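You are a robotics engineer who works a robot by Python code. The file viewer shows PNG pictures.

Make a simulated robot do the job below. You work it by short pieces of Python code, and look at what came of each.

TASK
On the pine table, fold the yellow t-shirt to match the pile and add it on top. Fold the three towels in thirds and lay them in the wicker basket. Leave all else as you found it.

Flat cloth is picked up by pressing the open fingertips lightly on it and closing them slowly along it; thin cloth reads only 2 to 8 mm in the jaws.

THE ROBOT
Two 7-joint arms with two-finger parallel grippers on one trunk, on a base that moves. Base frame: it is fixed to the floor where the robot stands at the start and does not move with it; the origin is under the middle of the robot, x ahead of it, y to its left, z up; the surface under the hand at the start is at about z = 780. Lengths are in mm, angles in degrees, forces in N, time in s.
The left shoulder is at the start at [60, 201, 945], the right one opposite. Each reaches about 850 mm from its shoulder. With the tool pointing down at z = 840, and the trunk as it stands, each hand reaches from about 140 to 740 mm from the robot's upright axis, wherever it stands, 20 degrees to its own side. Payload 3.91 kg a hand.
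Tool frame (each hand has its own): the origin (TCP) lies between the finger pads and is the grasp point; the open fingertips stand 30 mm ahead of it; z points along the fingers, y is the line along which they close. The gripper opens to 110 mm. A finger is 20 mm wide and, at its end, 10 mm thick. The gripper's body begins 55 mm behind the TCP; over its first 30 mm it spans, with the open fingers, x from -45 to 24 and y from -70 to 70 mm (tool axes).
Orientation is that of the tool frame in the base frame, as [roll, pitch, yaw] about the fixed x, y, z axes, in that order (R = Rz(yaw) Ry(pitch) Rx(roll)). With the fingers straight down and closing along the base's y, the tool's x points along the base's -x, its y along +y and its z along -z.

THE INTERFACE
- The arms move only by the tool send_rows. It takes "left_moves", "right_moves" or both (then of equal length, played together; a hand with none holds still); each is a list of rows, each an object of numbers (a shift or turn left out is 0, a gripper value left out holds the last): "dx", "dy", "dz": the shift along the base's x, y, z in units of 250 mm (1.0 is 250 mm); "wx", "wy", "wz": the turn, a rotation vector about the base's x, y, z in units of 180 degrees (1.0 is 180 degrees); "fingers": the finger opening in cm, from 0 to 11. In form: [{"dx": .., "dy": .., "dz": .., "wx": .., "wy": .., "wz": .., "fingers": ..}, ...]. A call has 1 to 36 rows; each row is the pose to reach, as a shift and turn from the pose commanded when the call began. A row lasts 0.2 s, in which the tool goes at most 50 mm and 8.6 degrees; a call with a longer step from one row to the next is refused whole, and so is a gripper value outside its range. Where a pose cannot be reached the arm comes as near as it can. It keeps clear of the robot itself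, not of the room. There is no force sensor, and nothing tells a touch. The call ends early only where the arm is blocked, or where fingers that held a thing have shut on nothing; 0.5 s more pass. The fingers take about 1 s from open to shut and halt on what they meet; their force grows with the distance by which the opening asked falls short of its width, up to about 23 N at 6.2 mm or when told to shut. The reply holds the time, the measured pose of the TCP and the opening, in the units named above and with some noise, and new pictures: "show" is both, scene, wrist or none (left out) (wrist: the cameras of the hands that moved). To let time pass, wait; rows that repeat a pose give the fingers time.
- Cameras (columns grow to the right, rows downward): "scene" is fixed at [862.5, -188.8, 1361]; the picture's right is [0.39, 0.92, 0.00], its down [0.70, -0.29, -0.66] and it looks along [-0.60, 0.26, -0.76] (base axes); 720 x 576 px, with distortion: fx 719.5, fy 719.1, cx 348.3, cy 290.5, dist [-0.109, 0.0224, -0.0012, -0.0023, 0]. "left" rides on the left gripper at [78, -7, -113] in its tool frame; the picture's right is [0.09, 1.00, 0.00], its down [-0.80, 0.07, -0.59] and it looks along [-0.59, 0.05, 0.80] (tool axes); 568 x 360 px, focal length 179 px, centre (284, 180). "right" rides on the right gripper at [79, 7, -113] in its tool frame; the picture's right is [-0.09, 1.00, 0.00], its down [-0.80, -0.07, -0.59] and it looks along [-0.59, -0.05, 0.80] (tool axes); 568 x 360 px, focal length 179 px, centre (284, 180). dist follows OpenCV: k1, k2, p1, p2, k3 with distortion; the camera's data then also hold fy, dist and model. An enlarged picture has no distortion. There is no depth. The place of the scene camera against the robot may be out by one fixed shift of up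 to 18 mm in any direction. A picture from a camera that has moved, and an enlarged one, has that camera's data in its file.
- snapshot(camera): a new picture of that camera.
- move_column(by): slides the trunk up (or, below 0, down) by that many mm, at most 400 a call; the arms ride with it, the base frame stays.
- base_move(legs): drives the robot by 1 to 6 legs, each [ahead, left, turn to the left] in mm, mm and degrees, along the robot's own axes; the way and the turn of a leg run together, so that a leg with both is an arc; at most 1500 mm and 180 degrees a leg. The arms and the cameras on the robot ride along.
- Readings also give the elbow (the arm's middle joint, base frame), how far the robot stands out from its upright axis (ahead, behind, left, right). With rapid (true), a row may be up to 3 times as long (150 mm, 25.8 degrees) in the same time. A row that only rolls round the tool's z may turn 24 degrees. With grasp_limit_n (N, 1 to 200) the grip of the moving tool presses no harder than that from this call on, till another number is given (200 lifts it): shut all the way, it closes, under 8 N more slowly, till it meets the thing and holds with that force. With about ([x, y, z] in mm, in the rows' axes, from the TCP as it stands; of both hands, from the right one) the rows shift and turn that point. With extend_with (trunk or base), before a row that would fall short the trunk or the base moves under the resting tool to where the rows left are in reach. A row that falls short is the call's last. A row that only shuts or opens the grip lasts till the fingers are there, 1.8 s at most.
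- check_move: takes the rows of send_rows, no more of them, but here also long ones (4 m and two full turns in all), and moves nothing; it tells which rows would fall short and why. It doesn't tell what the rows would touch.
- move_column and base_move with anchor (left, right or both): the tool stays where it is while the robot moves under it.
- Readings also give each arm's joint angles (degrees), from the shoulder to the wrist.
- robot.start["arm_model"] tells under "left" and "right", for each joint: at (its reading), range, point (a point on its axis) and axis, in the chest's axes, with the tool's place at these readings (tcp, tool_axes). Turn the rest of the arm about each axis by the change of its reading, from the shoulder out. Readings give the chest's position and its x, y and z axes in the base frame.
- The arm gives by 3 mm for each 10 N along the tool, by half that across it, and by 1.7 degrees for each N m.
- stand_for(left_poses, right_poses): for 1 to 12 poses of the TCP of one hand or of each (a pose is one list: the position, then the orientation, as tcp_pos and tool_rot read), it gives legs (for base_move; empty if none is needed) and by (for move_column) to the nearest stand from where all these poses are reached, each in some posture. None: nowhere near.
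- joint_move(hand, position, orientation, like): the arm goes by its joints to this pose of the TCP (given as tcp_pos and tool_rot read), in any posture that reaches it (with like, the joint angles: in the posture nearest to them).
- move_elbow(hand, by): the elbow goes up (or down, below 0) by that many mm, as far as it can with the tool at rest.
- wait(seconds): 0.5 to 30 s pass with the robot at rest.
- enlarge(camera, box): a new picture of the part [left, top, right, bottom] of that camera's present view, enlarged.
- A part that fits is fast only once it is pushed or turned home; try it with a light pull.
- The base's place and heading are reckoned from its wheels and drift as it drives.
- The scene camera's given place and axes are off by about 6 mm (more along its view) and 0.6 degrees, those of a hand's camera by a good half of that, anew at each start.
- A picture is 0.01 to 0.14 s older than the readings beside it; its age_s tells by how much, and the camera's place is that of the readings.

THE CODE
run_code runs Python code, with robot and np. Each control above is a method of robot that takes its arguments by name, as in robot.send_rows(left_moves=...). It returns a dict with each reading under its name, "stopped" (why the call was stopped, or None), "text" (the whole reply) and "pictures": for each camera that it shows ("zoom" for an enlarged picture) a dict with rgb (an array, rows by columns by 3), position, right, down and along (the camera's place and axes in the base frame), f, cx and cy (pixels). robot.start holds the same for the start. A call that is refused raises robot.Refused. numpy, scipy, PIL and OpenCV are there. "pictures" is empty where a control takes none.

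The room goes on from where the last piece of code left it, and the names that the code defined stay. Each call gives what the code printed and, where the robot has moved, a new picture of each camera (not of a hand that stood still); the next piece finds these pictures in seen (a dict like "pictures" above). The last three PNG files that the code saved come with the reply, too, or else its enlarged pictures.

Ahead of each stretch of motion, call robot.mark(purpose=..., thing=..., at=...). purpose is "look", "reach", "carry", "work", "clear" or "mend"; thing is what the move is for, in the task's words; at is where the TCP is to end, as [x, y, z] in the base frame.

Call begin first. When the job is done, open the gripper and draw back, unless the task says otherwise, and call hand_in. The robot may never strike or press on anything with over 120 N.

Request:
begin()

```text
The code runs in /workdir/runs/start0.
time: 0.0
left_tcp_pos: [511.0, 167.5, 976.1]
left_tool_rot: [180.0, -0.1, -180.0]
left_finger_gap: 110.0
left_joint angles: [-15.0, 28.8, -1.3, 76.9, -19.1, 79.9, 18.2]
left_elbow: [217.0, 263.0, 1237.0]
right_tcp_pos: [398.5, -199.6, 936.7]
right_tool_rot: [180.0, -0.1, 179.8]
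right_finger_gap: 110.0
right_joint angles: [-8.3, 11.6, 3.9, 106.2, -22.1, 68.1, 21.8]
right_elbow: [127.0, -306.0, 1259.0]
trunk travel left (down, up): [-389.0, 201.0]
robot x, y, heading: [0.3, 1.2, -0.1]
stands out: [560.0, 290.0, 330.0, 380.0]
chest position: [1.7, -0.1, 944.4]
chest axes: [[1.0, 0.0, -0.0018], [0.0, 1.0, 0.0001], [0.0018, -0.0001, 1.0]]
at 0 s; pictures: scene, right, left
```

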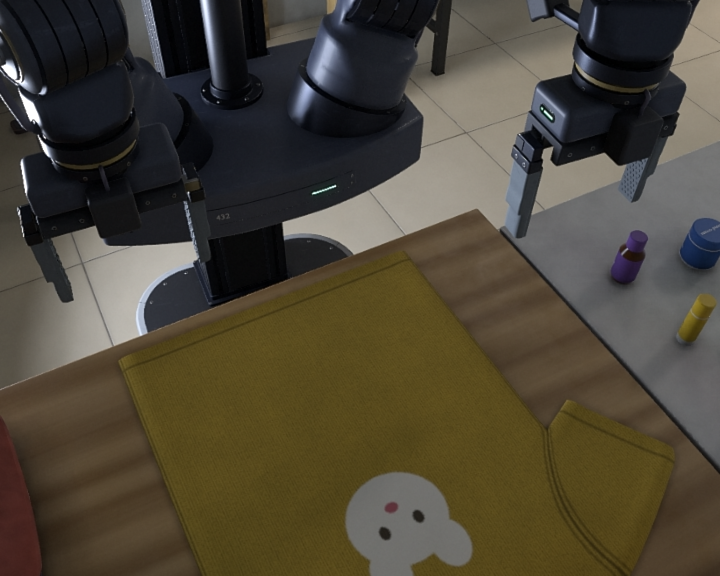

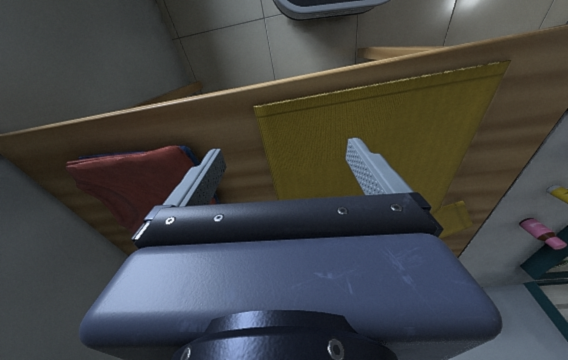

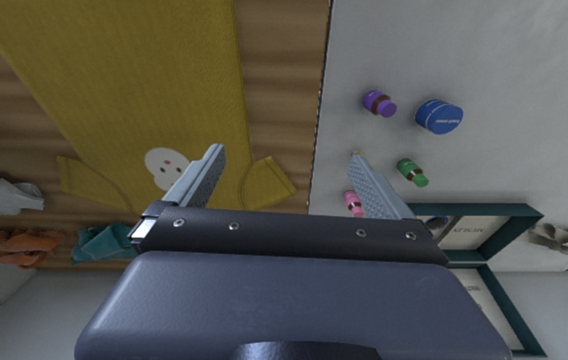

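```python
import numpy as np, cv2
from PIL import Image
s=robot.start
print(s.keys())
print(s['text'] if 'text' in s else '')
for k,p in s['pictures'].items():
    print(k,{kk:(vv if kk!='rgb' else vv.shape) for kk,vv in p.items()})
print(s['arm_model'])
for k in ['left','right']:
    im=Image.fromarray(s['pictures'][k]['rgb']).resize((1704,1080),Image.LANCZOS); im.save(f'{k}0.png')
Image.fromarray(s['pictures']['scene']['rgb']).resize((1440,1152),Image.LANCZOS).save('scene0.png')
```

```text
dict_keys(['stopped', 'text', 'time', 'left_tcp_pos', 'left_tool_rot', 'left_finger_gap', 'left_joint angles', 'left_elbow', 'right_tcp_pos', 'right_tool_rot', 'right_finger_gap', 'right_joint angles', 'right_elbow', 'trunk travel left (down, up)', 'robot x, y, heading', 'stands out', 'chest position', 'chest axes', 'pictures', 'arm_model'])
time: 0.0
left_tcp_pos: [511.0, 167.5, 976.1]
left_tool_rot: [180.0, -0.1, -180.0]
left_finger_gap: 110.0
left_joint angles: [-15.0, 28.8, -1.3, 76.9, -19.1, 79.9, 18.2]
left_elbow: [217.0, 263.0, 1237.0]
right_tcp_pos: [398.5, -199.6, 936.7]
right_tool_rot: [180.0, -0.1, 179.8]
right_finger_gap: 110.0
right_joint angles: [-8.3, 11.6, 3.9, 106.2, -22.1, 68.1, 21.8]
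right_elbow: [127.0, -306.0, 1259.0]
trunk travel left (down, up): [-389.0, 201.0]
robot x, y, heading: [0.3, 1.2, -0.1]
stands out: [560.0, 290.0, 330.0, 380.0]
chest position: [1.7, -0.1, 944.4]
chest axes: [[1.0, 0.0, -0.0018], [0.0, 1.0, 0.0001], [0.0018, -0.0001, 1.0]]
scene {'position': array([ 862.5, -188.8, 1361. ]), 'right': array([0.3906, 0.9206, 0.    ]), 'down': array([ 0.6953, -0.295 , -0.6554]), 'along': array([-0.6033,  0.256 , -0.7553]), 'f': 719.5, 'cx': 348.3, 'cy': 290.5, 'fy': 719.1, 'dist': array([-0.109 ,  0.0224, -0.0012, -0.0023,  0.    ]), 'model': 'radial', 'age_s': 0.061, 'rgb': (576, 720, 3)}
right {'position': array([ 320.2, -192.3, 1049.7]), 'right': array([9.130e-02, 9.959e-01, 2.000e-04]), 'down': array([ 0.8026, -0.0737,  0.592 ]), 'along': array([ 0.5895, -0.0538, -0.806 ]), 'f': 179.3, 'cx': 284.0, 'cy': 180.0, 'age_s': 0.043, 'rgb': (360, 568, 3)}
left {'position': array([ 432.4,  160.1, 1089.5]), 'right': array([-0.0893,  0.9961,  0.0014]), 'down': array([0.8025, 0.0711, 0.5924]), 'along': array([ 0.5899,  0.0539, -0.8057]), 'f': 179.3, 'cx': 284.0, 'cy': 180.0, 'age_s': 0.035, 'rgb': (360, 568, 3)}
{'left': {'at': [-15.02, 28.84, -1.32, 76.88, -19.14, 79.85, 18.2], 'range': [[-129.0, 129.0], [-84.0, 118.0], [-147.0, 147.0], [2.0, 152.0], [-164.0, 164.0], [-115.0, 115.0], [-172.0, 172.0]], 'point': [[58.6, 146.3, -150.9], [58.3, 201.5, 0.3], [105.4, 220.1, 88.2], [215.3, 263.4, 293.2], [308.7, 232.8, 275.8], [507.2, 167.7, 238.7], [507.3, 167.7, 168.7]], 'axis': [[-0.0017, 0.343, 0.9393], [0.2597, 0.9072, -0.3309], [-0.4643, -0.1831, -0.8665], [0.2401, 0.9157, -0.3222], [-0.9357, 0.3068, 0.1746], [0.3117, 0.9502, 0.0007], [-0.0018, -0.0002, 1.0]], 'slides': [False, False, False, False, False, False, False], 'tcp': [507.6, 167.7, 33.7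], 'tool_axes': [[-1.0, -0.0008, -0.0018], [-0.0008, 1.0, 0.0002], [0.0018, 0.0002, -1.0]]}, 'right': {'at': [-8.31, 11.64, 3.9, 106.21, -22.05, 68.14, 21.76], 'range': [[-129.0, 129.0], [-84.0, 118.0], [-147.0, 147.0], [2.0, 152.0], [-164.0, 164.0], [-115.0, 115.0], [-172.0, 172.0]], 'point': [[58.6, -146.1, -150.8], [58.3, -201.3, 0.4], [78.4, -232.5, 94.7], [125.2, -305.5, 314.9], [211.5, -271.5, 277.8], [394.8, -199.3, 199.1], [394.9, -199.3, 129.1]], 'axis': [[0.0017, 0.3428, -0.9394], [-0.1451, 0.9296, 0.3389], [0.198, -0.3083, 0.9305], [-0.2107, 0.9137, 0.3476], [0.864, 0.3404, -0.3711], [-0.367, 0.9302, -0.0011], [0.0016, -0.0005, -1.0]], 'slides': [False, False, False, False, False, False, False], 'tcp': [395.1, -199.4, -5.9], 'tool_axes': [[-1.0, 0.0039, -0.0016], [0.0039, 1.0, -0.0005], [0.0016, -0.0005, -1.0]]}}
at 0 s; pictures: left0.png, right0.png, scene0.png
```

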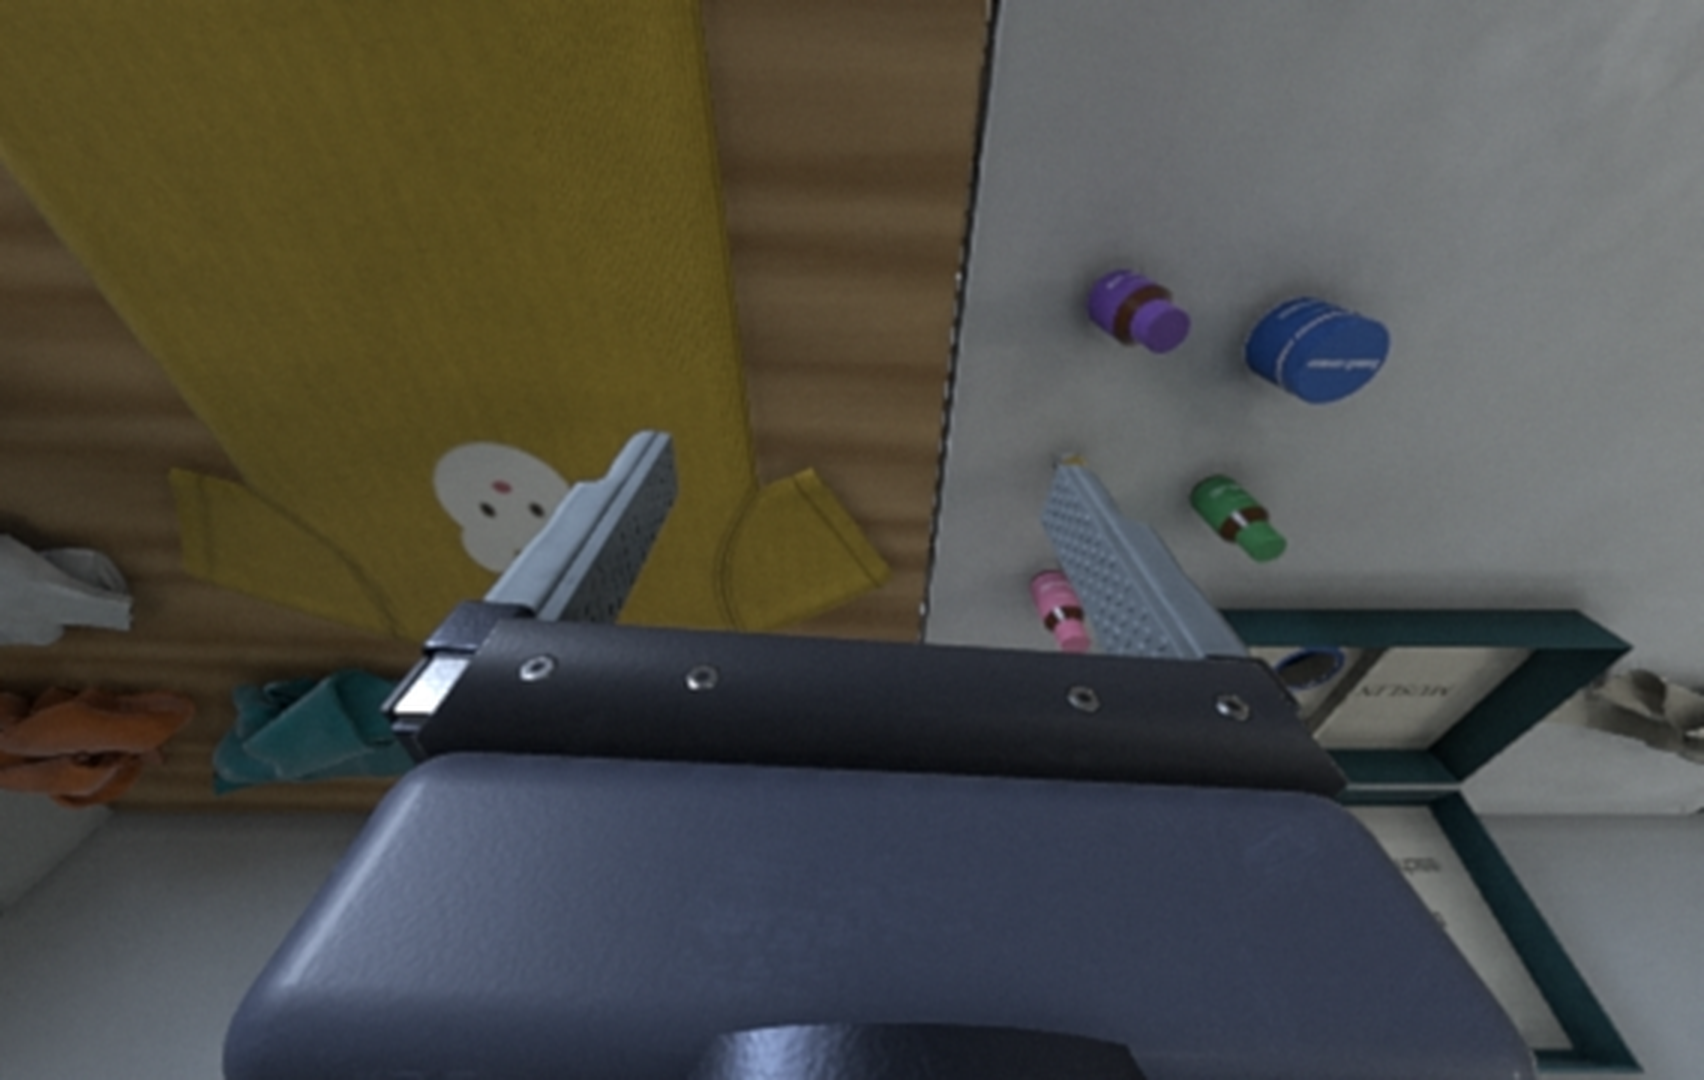

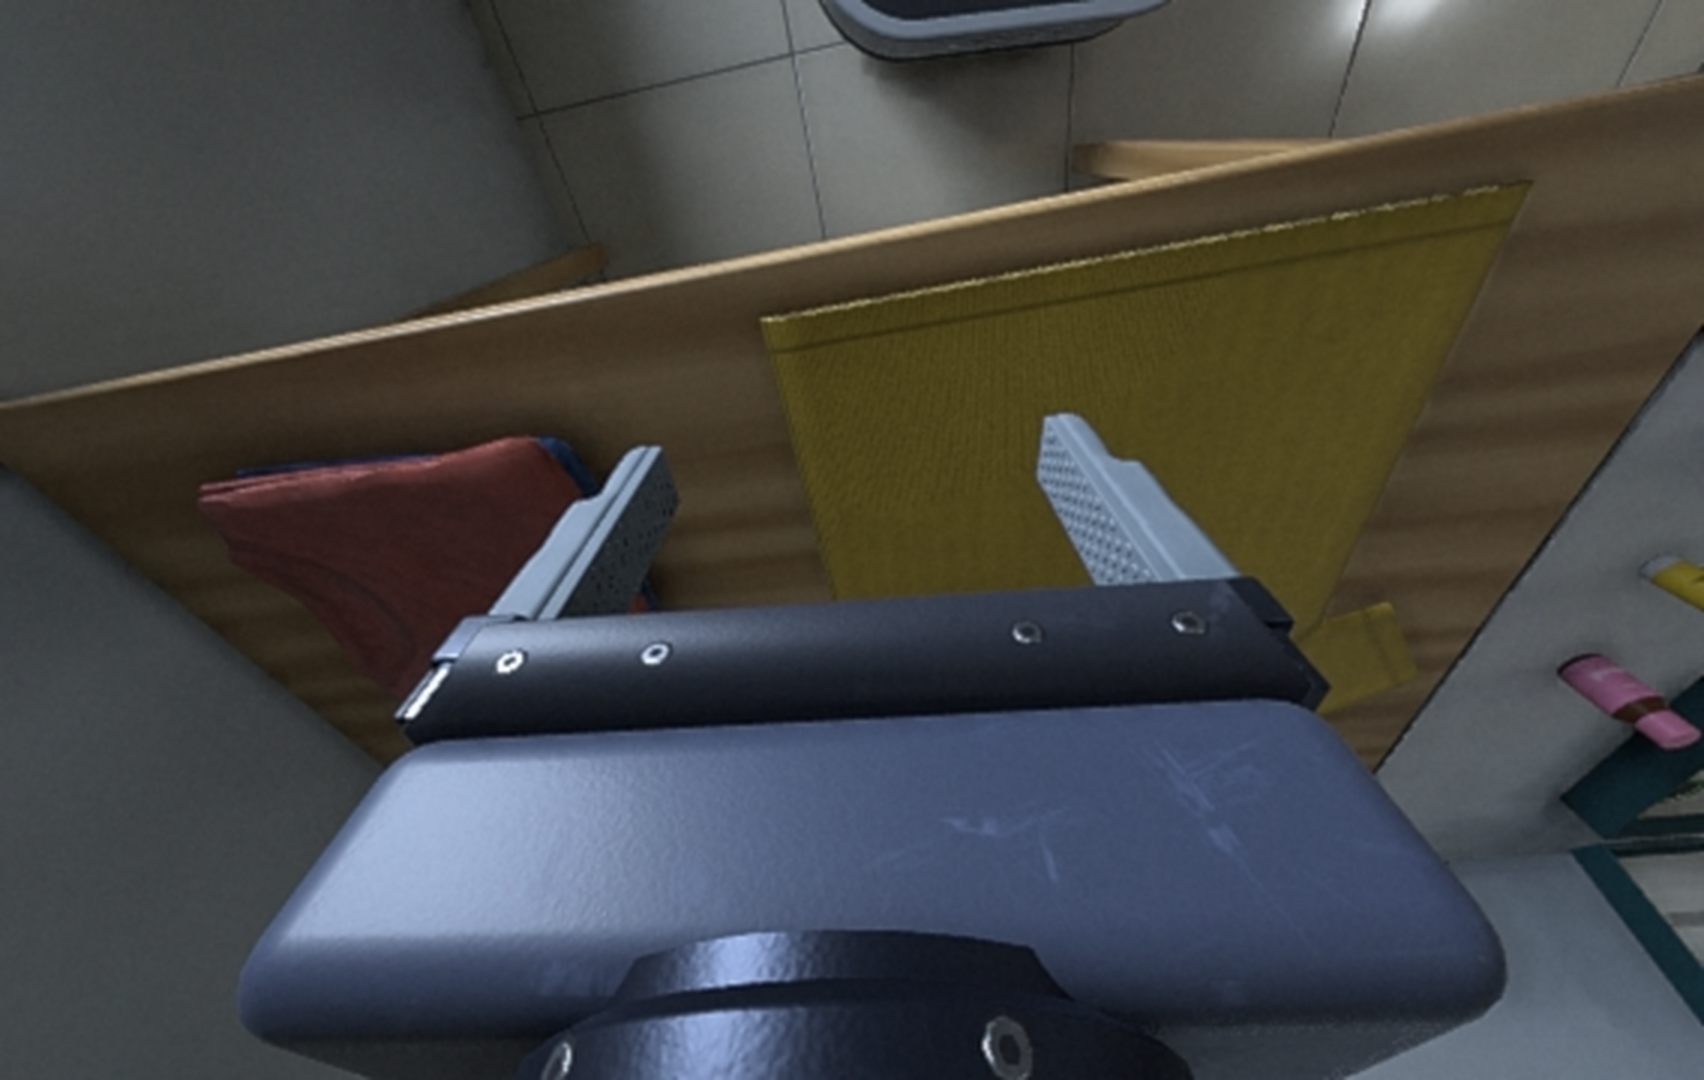

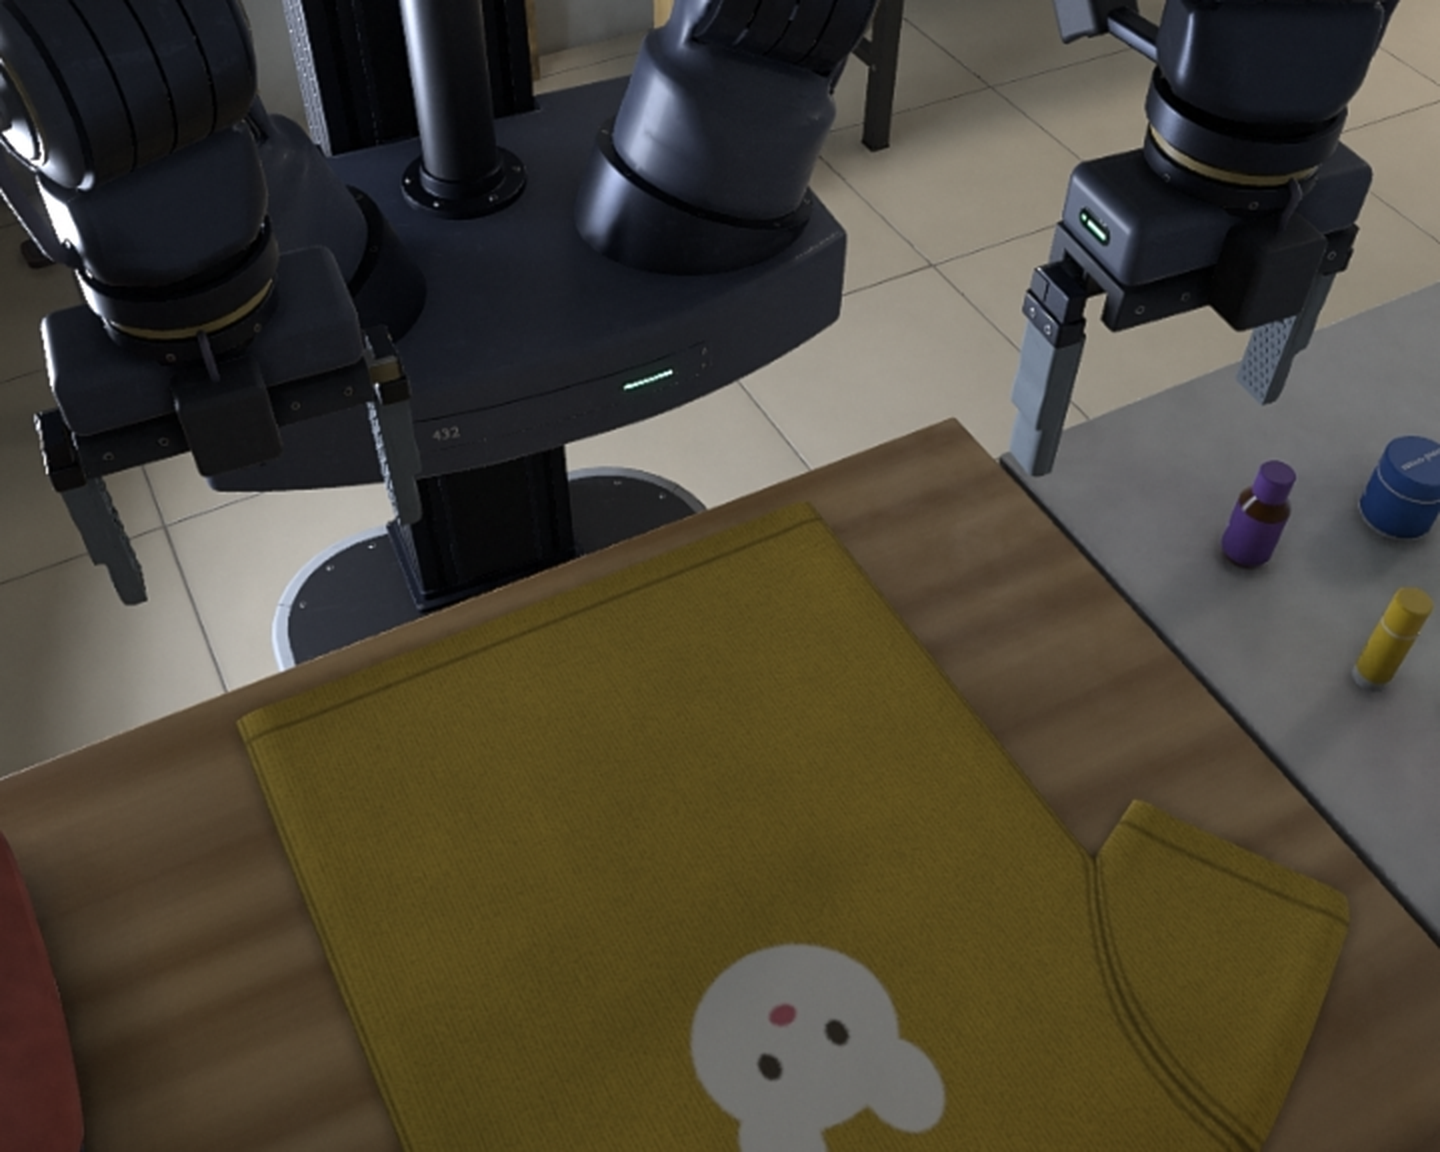

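```python
from scipy.spatial.transform import Rotation as Rot
from PIL import ImageDraw
def proj(p,X):
    X=np.asarray(X,float); d=X-p['position']
    x=d@p['right']; y=d@p['down']; z=d@p['along']
    zz=np.where(z>1e-6,z,1e-6)
    u=x/zz; v=y/zz
    if p.get('dist') is not None:
        k1,k2,p1,p2,k3=p['dist']; r2=u*u+v*v
        g=1+k1*r2+k2*r2**2+k3*r2**3
        u,v=u*g+2*p1*u*v+p2*(r2+2*u*u), v*g+p1*(r2+2*v*v)+2*p2*u*v
        z=np.where(r2>1.2,-1,z)
    return np.stack([p['cx']+p['f']*u,p['cy']+p.get('fy',p['f'])*v],-1), z
def ray(p,u,v):
    if p.get('dist') is not None:
        K=np.array([[p['f'],0,p['cx']],[0,p.get('fy',p['f']),p['cy']],[0,0,1]])
        x,y=cv2.undistortPoints(np.array([[[u,v]]],float),K,np.array(p['dist']))[0,0]
    else:
        x=(u-p['cx'])/p['f']; y=(v-p['cy'])/p['f']
    d=p['along']+x*p['right']+y*p['down']; return d/np.linalg.norm(d)
def bp(p,u,v,z=780):
    d=ray(p,u,v); t=(z-p['position'][2])/d[2]; return p['position']+t*d
def tri(obs):
    A=np.zeros((3,3));b=np.zeros(3)
    for p,u,v in obs:
        d=ray(p,u,v);M=np.eye(3)-np.outer(d,d);A+=M;b+=M@p['position']
    X=np.linalg.solve(A,b)
    return X,[round(float(np.linalg.norm(np.cross(X-p['position'],ray(p,u,v)))),1) for p,u,v in obs]
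def ortho(p,xr=(200,1300),yr=(-900,600),z=780,sc=1.0,grid=100,gain=1.5,fn=None):
    # picture: up = +x, left = +y
    W=int((yr[1]-yr[0])*sc);H=int((xr[1]-xr[0])*sc)
    jj,ii=np.meshgrid(np.arange(W),np.arange(H))
    X=np.stack([xr[1]-ii/sc,yr[1]-jj/sc,np.full(ii.shape,float(z))],-1)
    uv,zz=proj(p,X)
    uv[zz<=0]=-10
    im=cv2.remap(p['rgb'],uv[...,0].astype(np.float32),uv[...,1].astype(np.float32),cv2.INTER_CUBIC)
    im=np.clip(im.astype(float)*gain,0,255).astype(np.uint8)
    I=Image.fromarray(im);d=ImageDraw.Draw(I,'RGBA')
    if grid:
        for x in range(int(np.ceil(xr[0]/grid))*grid,int(xr[1])+1,grid):
            d.line([(0,(xr[1]-x)*sc),(W,(xr[1]-x)*sc)],fill=(255,255,255,60));d.text((2,(xr[1]-x)*sc+1),str(x),fill=(0,255,255,255))
        for y in range(int(np.ceil(yr[0]/grid))*grid,int(yr[1])+1,grid):
            d.line([((yr[1]-y)*sc,0),((yr[1]-y)*sc,H)],fill=(255,255,255,60));d.text(((yr[1]-y)*sc+2,2),str(y),fill=(0,255,255,255))
    if fn: I.save(fn)
    return I
P0=s['pictures']
for k in P0: ortho(P0[k],xr=(100,1500),yr=(-1000,700),sc=0.8,fn=f'o_{k}.png')
```

```text
at 0 s; pictures: o_scene.png, o_right.png, o_left.png
```

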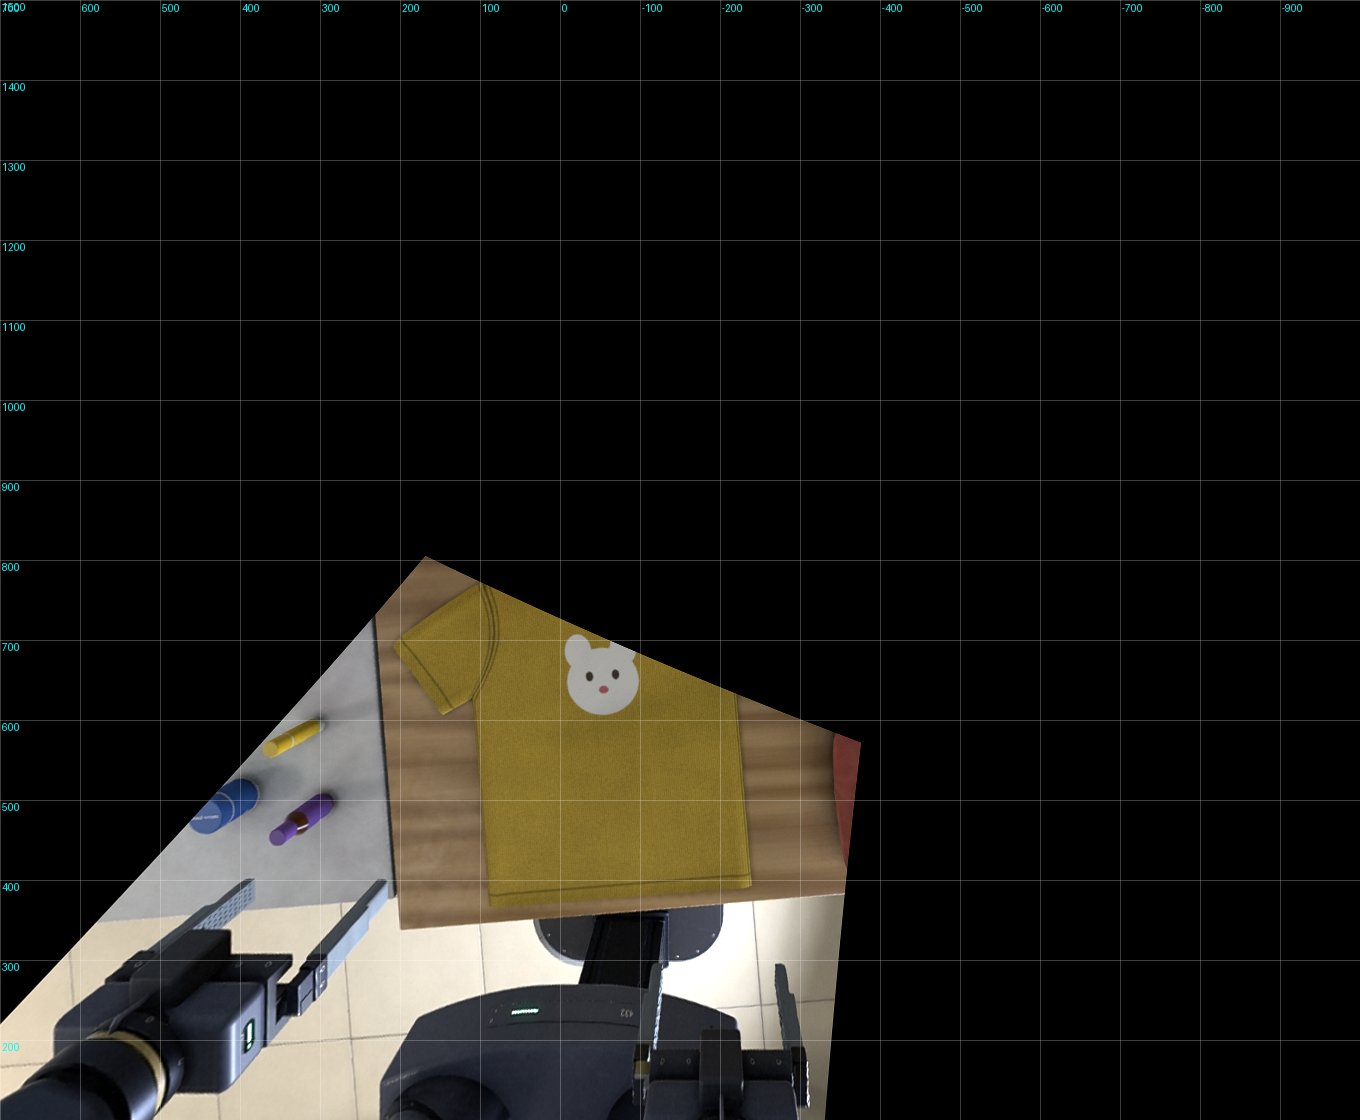

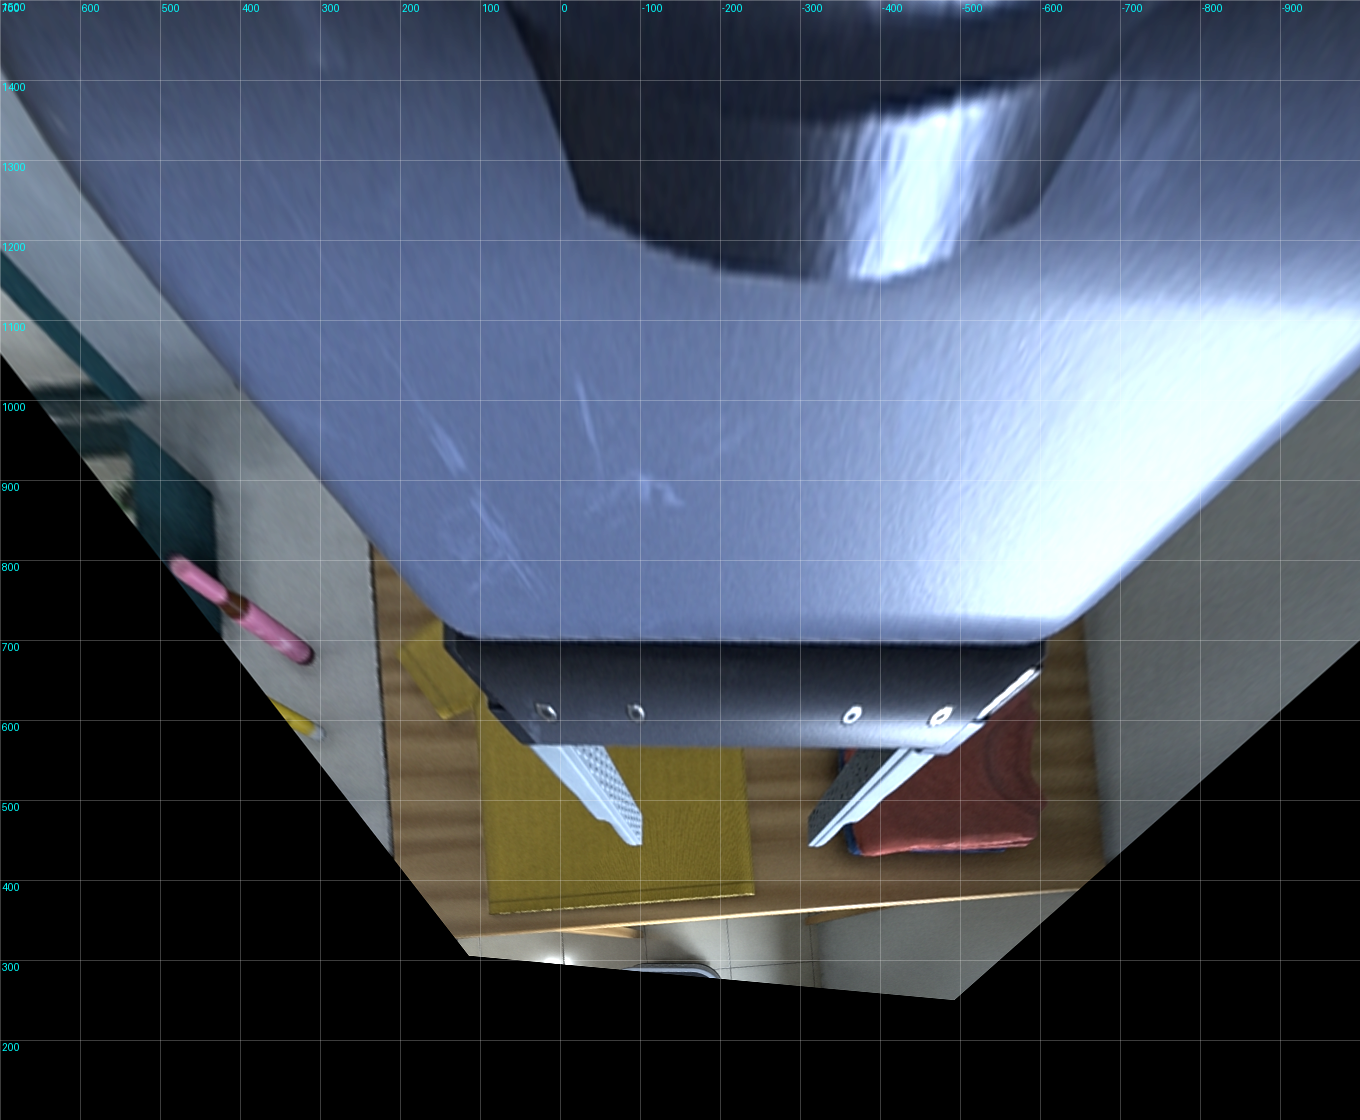

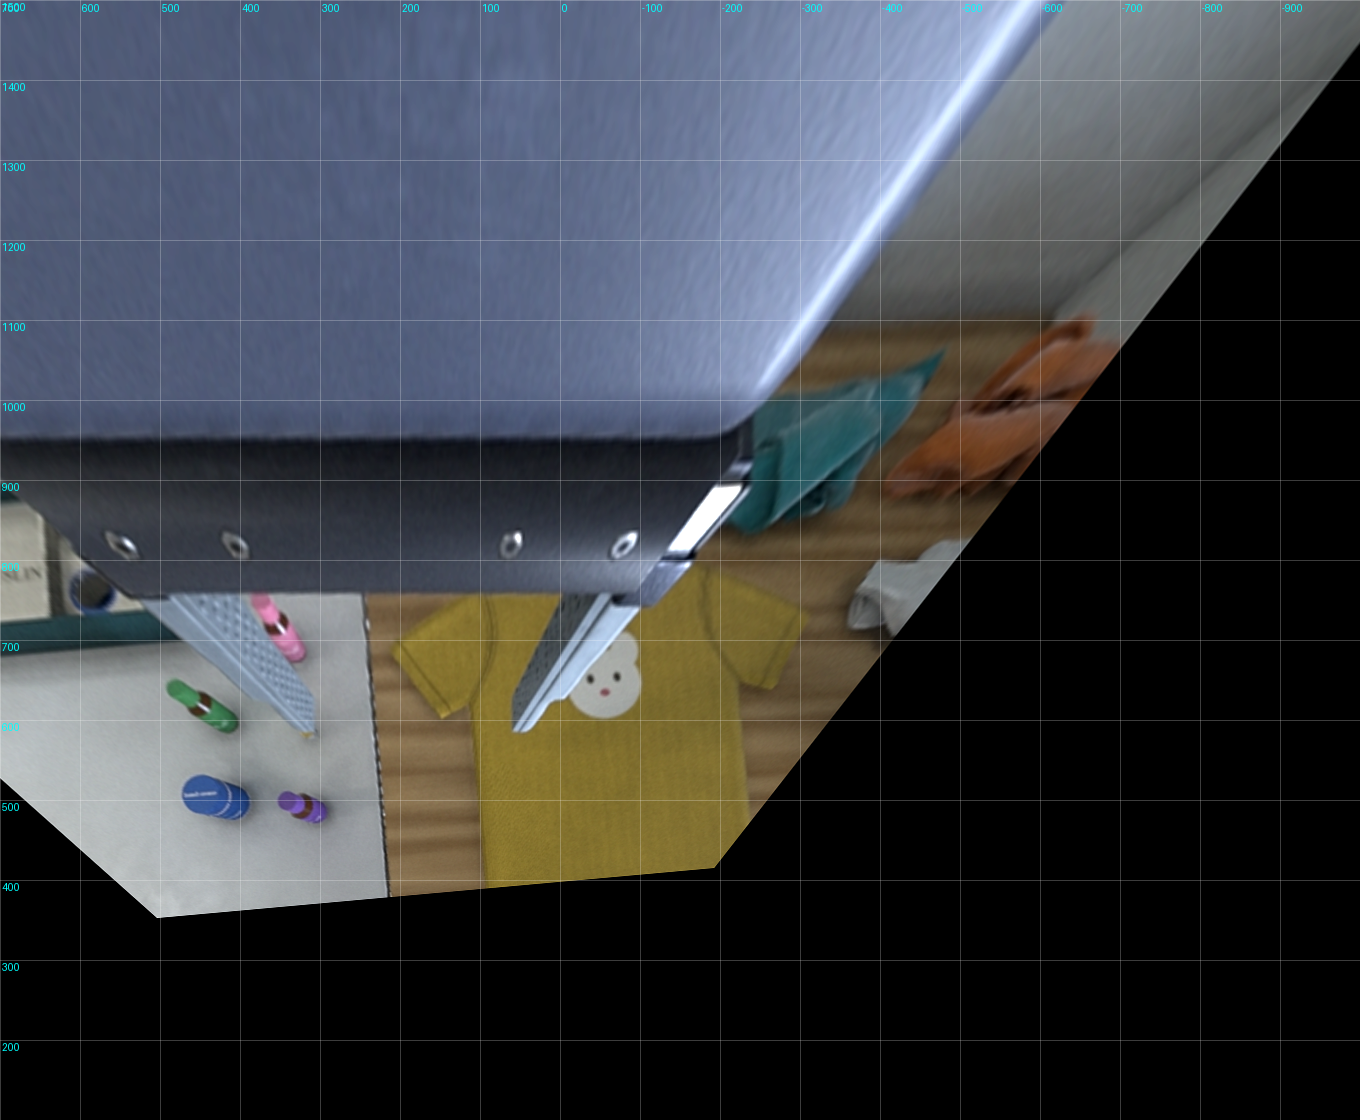

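```python
def zoom(cam,box,fn=None,gain=1.4):
    r=robot.enlarge(camera=cam,box=box); p=r['pictures']['zoom']
    if fn: Image.fromarray(np.clip(p['rgb']*gain,0,255).astype(np.uint8)).save(fn)
    return p
z1=zoom('right',[50,120,230,260],'z1.png')
z2=zoom('left',[0,150,180,290],'z2.png')
z3=zoom('left',[388,170,568,360],'z3.png')
print({k:(v if k!='rgb' else v.shape) for k,v in z1.items()})
```

```text
{'position': array([ 320.2, -192.3, 1049.7]), 'right': array([9.130e-02, 9.959e-01, 2.000e-04]), 'down': array([ 0.8026, -0.0737,  0.592 ]), 'along': array([ 0.5895, -0.0538, -0.806 ]), 'f': 461.0, 'cx': 654.3, 'cy': 154.3, 'age_s': 0.043, 'rgb': (360, 568, 3)}
at 0 s; pictures: z1.png, z2.png, z3.png
```

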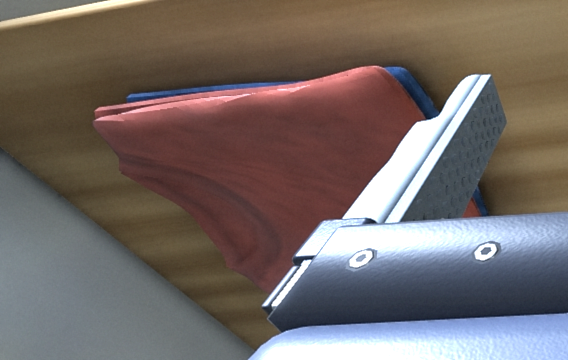

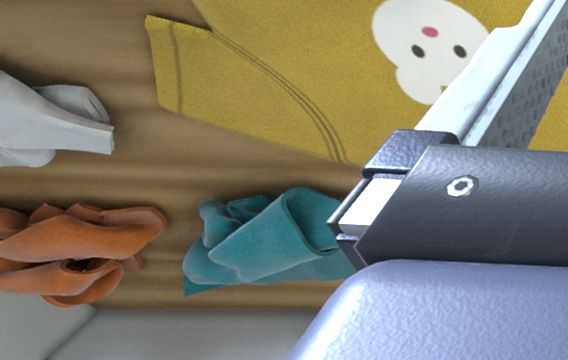

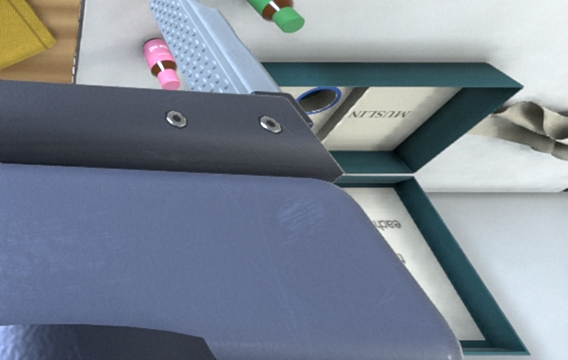

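```python
from scipy.spatial.transform import Slerp
def Rof(rpy): return Rot.from_euler('xyz',rpy,degrees=True)
R0=Rof([180,0,180])
def RZ(a): return Rot.from_euler('z',a,degrees=True)
def RX(a): return Rot.from_euler('x',a,degrees=True)
def RY(a): return Rot.from_euler('y',a,degrees=True)
def RV(ax,a): ax=np.array(ax,float); return Rot.from_rotvec(ax/np.linalg.norm(ax)*np.radians(a))
cmd={}; last={'r':s}
def sync(r,hands=('left','right'),f=False):
    for h in hands:
        g=cmd[h][2] if (h in cmd and not f) else r[h+'_finger_gap']
        cmd[h]=[np.array(r[h+'_tcp_pos'],float),Rof(r[h+'_tool_rot']),g]
sync(s,f=True)
def status(r,j=False):
    print('t',r['time'],'stopped',r['stopped'])
    for h in ('left','right'):
        if h+'_tcp_pos' in r:
            print(h,r[h+'_tcp_pos'],r[h+'_tool_rot'],'gap',r[h+'_finger_gap'],'| cmd',np.round(cmd[h][0],1),cmd[h][2], ('J',r[h+'_joint angles'],'E',r[h+'_elbow']) if j else '')
def path(h,wps,n=None,v=40,w=7.5,ease=True):
    """wps: list of (pos,R,fingers_mm) -> list of sampled poses; None keeps the last value"""
    pts=[list(cmd[h])]
    for wp in wps:
        p,R,g=(list(wp)+[None,None])[:3]
        pts.append([pts[-1][0] if p is None else np.array(p,float),pts[-1][1] if R is None else R,pts[-1][2] if g is None else g])
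    c=[max(np.linalg.norm(b[0]-a[0])/v,np.degrees((b[1]*a[1].inv()).magnitude())/w,1e-3) for a,b in zip(pts,pts[1:])]
    T=np.r_[0,np.cumsum(c)]
    need=int(np.ceil(T[-1]+(1 if ease else 0)))
    if n=='need': return need
    if n is None: n=need
    u=np.arange(1,n+1)/n
    if ease and n>=4:
        wt=np.ones(n); wt[0]=.55; wt[-1]=.45; u=np.cumsum(wt)/wt.sum()
    out=[]
    for t in u*T[-1]:
        i=min(np.searchsorted(T,t-1e-9)-1,len(c)-1); i=max(i,0); f=min(1,(t-T[i])/c[i]); a,b=pts[i],pts[i+1]
        out.append([a[0]+(b[0]-a[0])*f,Rot.from_rotvec((b[1]*a[1].inv()).as_rotvec()*f)*a[1],a[2]+(b[2]-a[2])*f])
    return out
def torows(h,poses):
    p0,Rc,g0=cmd[h]; rows=[]
    for p,R,g in poses:
        d=(np.array(p)-p0)/250; w=(R*Rc.inv()).as_rotvec()/np.pi
        rows.append(dict(dx=float(d[0]),dy=float(d[1]),dz=float(d[2]),wx=float(w[0]),wy=float(w[1]),wz=float(w[2]),fingers=float(np.clip(g/10,0,11))))
    return rows
def play(L=None,Rr=None,show='none',quiet=False,**kw):
    n=len(L if L is not None else Rr); r=None
    for i in range(0,n,36):
        a={}
        if L is not None: a['left_moves']=torows('left',L[i:i+36])
        if Rr is not None: a['right_moves']=torows('right',Rr[i:i+36])
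        r=robot.send_rows(show=show if i+36>=n else 'none',**a,**kw)
        for h,Q in (('left',L),('right',Rr)):
            if Q is not None: q=Q[i:i+36][-1]; cmd[h]=[np.array(q[0],float),q[1],q[2]]
        last['r']=r
        if r['stopped']:
            print('STOPPED:',r['text']); sync(r,[h for h,Q in (('left',L),('right',Rr)) if Q is not None]); break
    if not quiet: status(r)
    return r
def plan(L=None,R=None,n=None,**kw):
    if n is None: n=max([path(h,W,'need',**kw) for h,W in (('left',L),('right',R)) if W is not None])
    return (path('left',L,n,**kw) if L is not None else None),(path('right',R,n,**kw) if R is not None else None)
def go(L=None,R=None,n=None,v=40,w=7.5,ease=True,**kw):
    a,b=plan(L,R,n,v=v,w=w,ease=ease); return play(a,b,**kw)
def check(L=None,R=None):
    a={}
    f=lambda h,W:torows(h,[[np.array(x[0],float),x[1],110] for x in W])
    if L is not None:a['left_moves']=f('left',L)
    if R is not None:a['right_moves']=f('right',R)
    r=robot.check_move(**a); print(r['text']); return r
Lw=[([640,90,1110],RY(-12)*R0)]
Rw=[([620,-330,1090],RZ(-80)*R0)]
check(Lw,Rw)
```

```text
left hand would fall short: row 1 (row 1: joint 4 at its end (1 is at the shoulder); short by 12.0 mm and 1.0 degrees; the last pose is in reach with the trunk moved by 150.0 mm; with extend_with the robot looks for a place from which the rows are in reach)
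right hand would fall short: row 1 (row 1: joint 6 at its end (1 is at the shoulder); short by 26.0 mm and 7.0 degrees; the last pose is in reach with the trunk moved by 50.0 mm; with extend_with the robot looks for a place from which the rows are in reach)
at 0 s; pictures: scene
```

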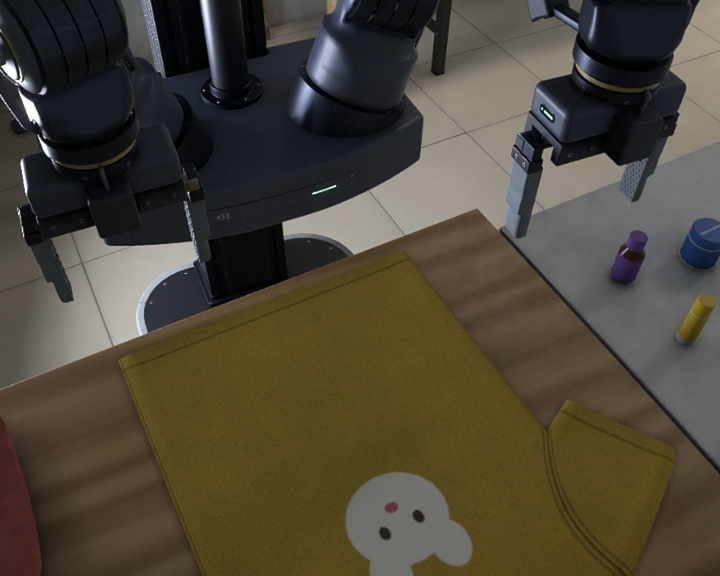

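```python
robot.mark(purpose='look',thing='pine table, pile, towels and wicker basket',at=[511,167,1126])
r=robot.move_column(by=150); print(r['text']); sync(r)
def snap(c):
    return robot.snapshot(camera=c)['pictures'][c]
pl=snap('left');pr=snap('right');ps=snap('scene')
print(ps['position'])
ortho(pl,xr=(200,1300),yr=(-800,600),sc=0.9,fn='o_left.png');ortho(pr,xr=(200,1300),yr=(-800,600),sc=0.9,fn='o_right.png')
```

```text
time: 2.4
left_tcp_pos: [511.5, 167.7, 1125.3]
left_tool_rot: [179.9, -0.2, -179.9]
left_finger_gap: 110.0
left_joint angles: [-14.8, 28.9, -1.1, 76.9, -19.2, 79.9, 18.3]
left_elbow: [218.0, 264.0, 1387.0]
right_tcp_pos: [398.6, -199.5, 1086.0]
right_tool_rot: [180.0, -0.2, 179.8]
right_finger_gap: 110.0
right_joint angles: [-8.6, 11.7, 3.6, 106.3, -22.0, 68.0, 21.7]
right_elbow: [128.0, -305.0, 1409.0]
trunk travel left (down, up): [-539.0, 51.0]
robot x, y, heading: [0.3, 1.2, -0.1]
stands out: [560.0, 290.0, 330.0, 370.0]
chest position: [2.0, -0.1, 1094.6]
chest axes: [[1.0, 0.0, -0.0019], [0.0, 1.0, 0.0001], [0.0019, -0.0001, 1.0]]
[ 862.5 -188.8 1361. ]
at 2 s; pictures: scene, right, left, o_left.png, o_right.png
```

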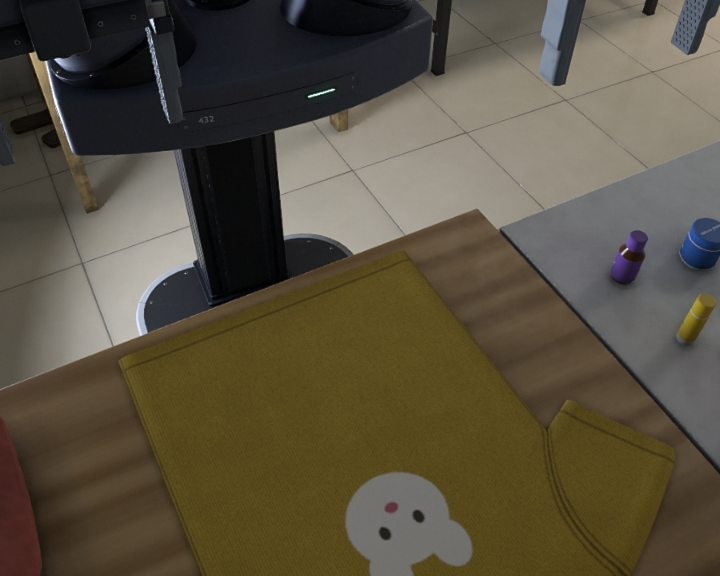

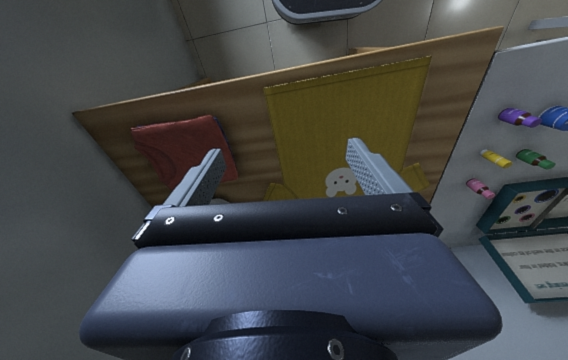

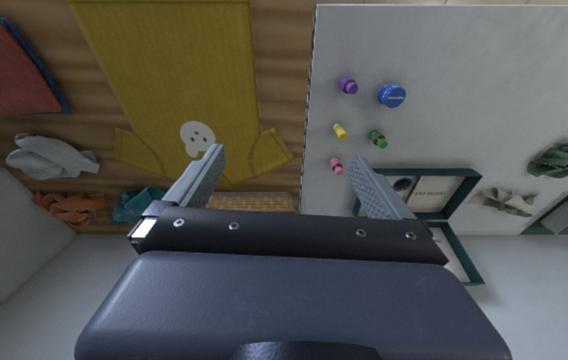

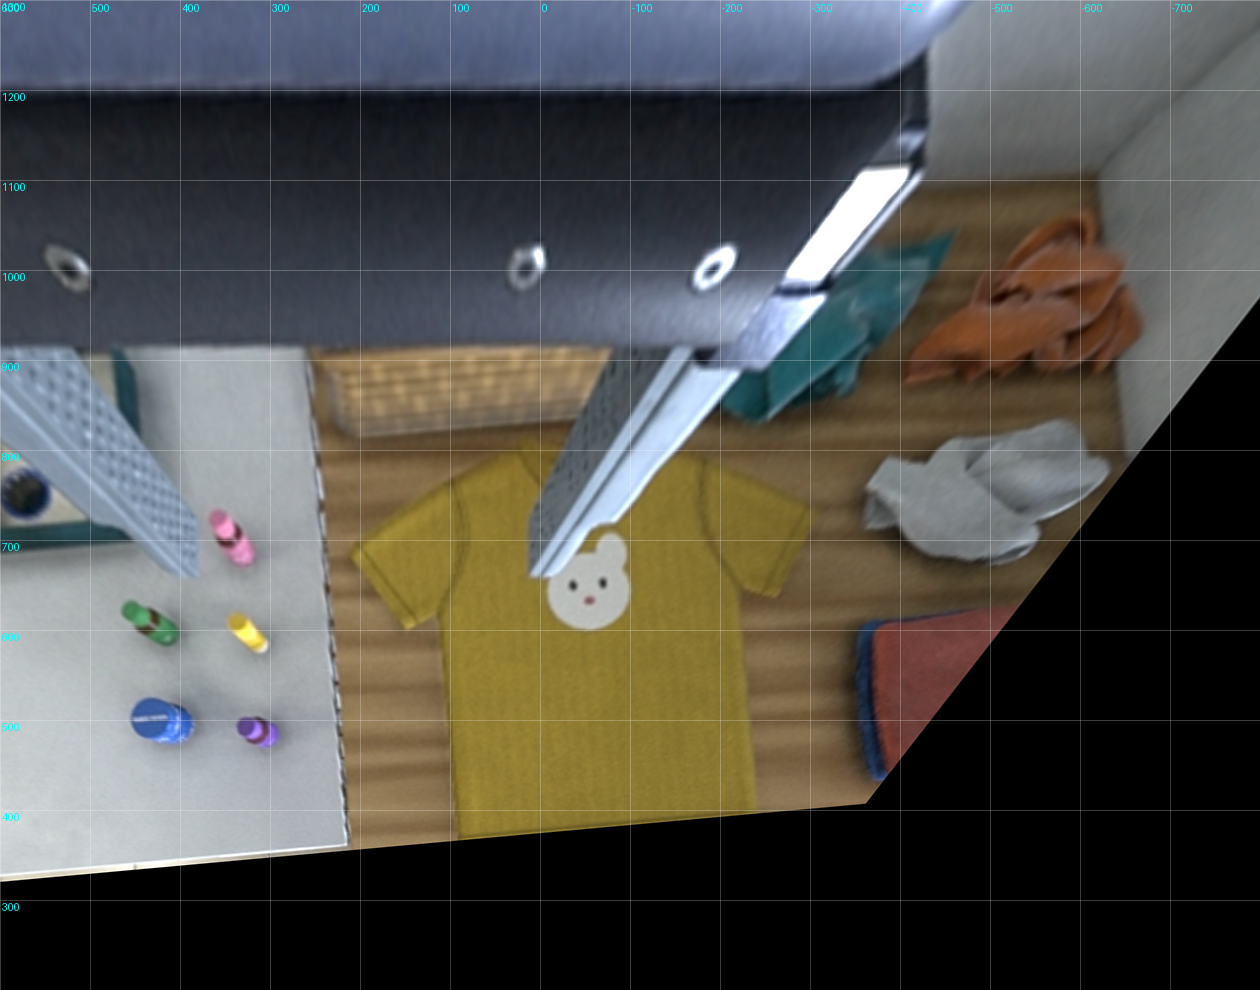

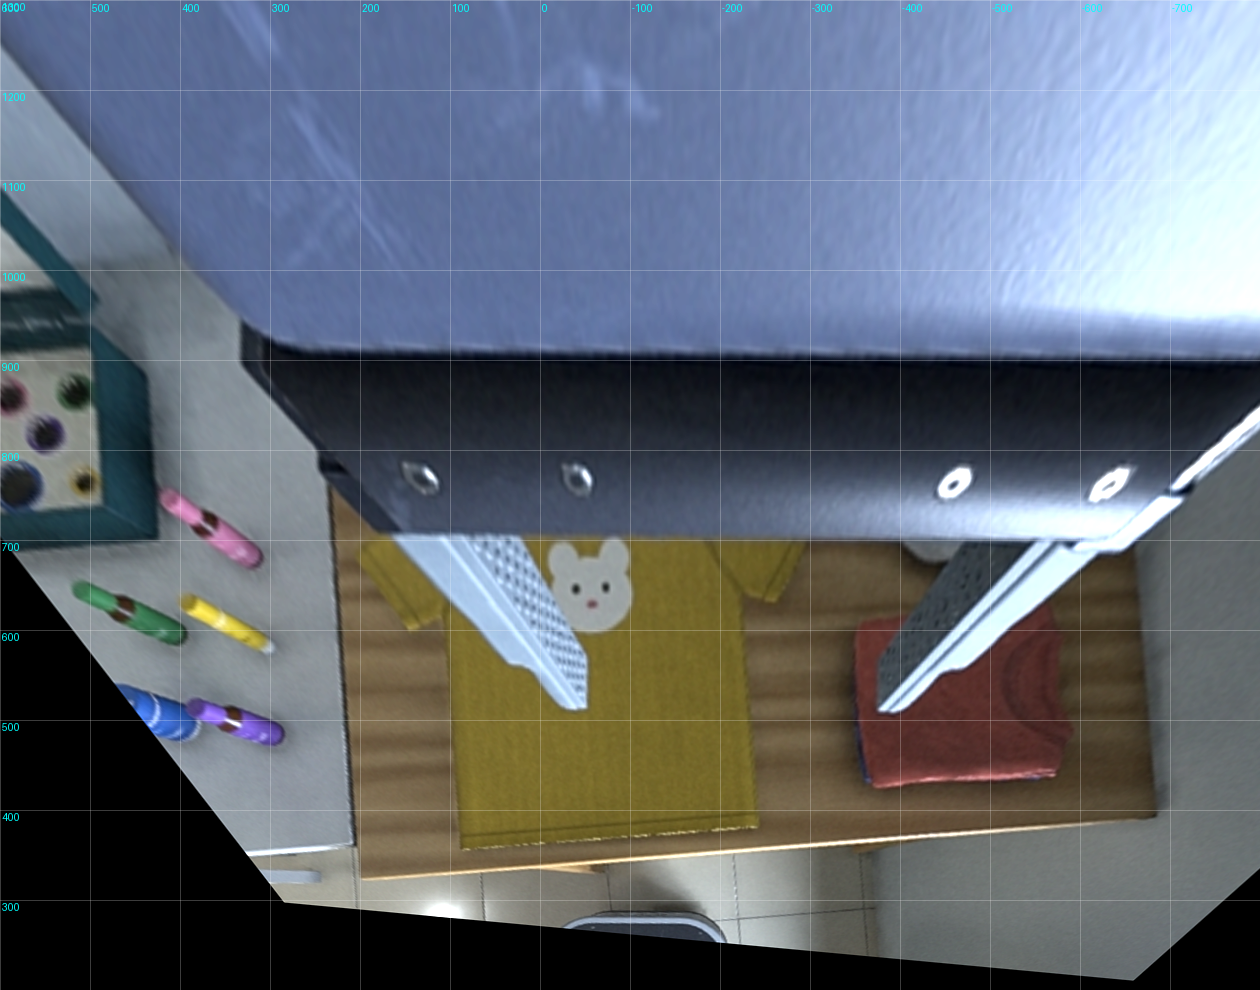

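```python
z1=zoom('right',[120,100,250,200]);z2=zoom('left',[0,10,100,130]);z3=zoom('left',[100,100,310,220])
ortho(z1,xr=(380,680),yr=(-660,-300),z=800,sc=3,grid=50,fn='z1.png',gain=1.8)
Image.fromarray(np.clip(z2['rgb']*1.8,0,255).astype(np.uint8)).resize((z2['rgb'].shape[1]*2,z2['rgb'].shape[0]*2),Image.LANCZOS).save('z2.png')
ortho(z3,xr=(550,950),yr=(-350,280),z=780,sc=2,grid=50,fn='z3.png',gain=1.8)
```

```text
at 2 s; pictures: z1.png, z2.png, z3.png
```

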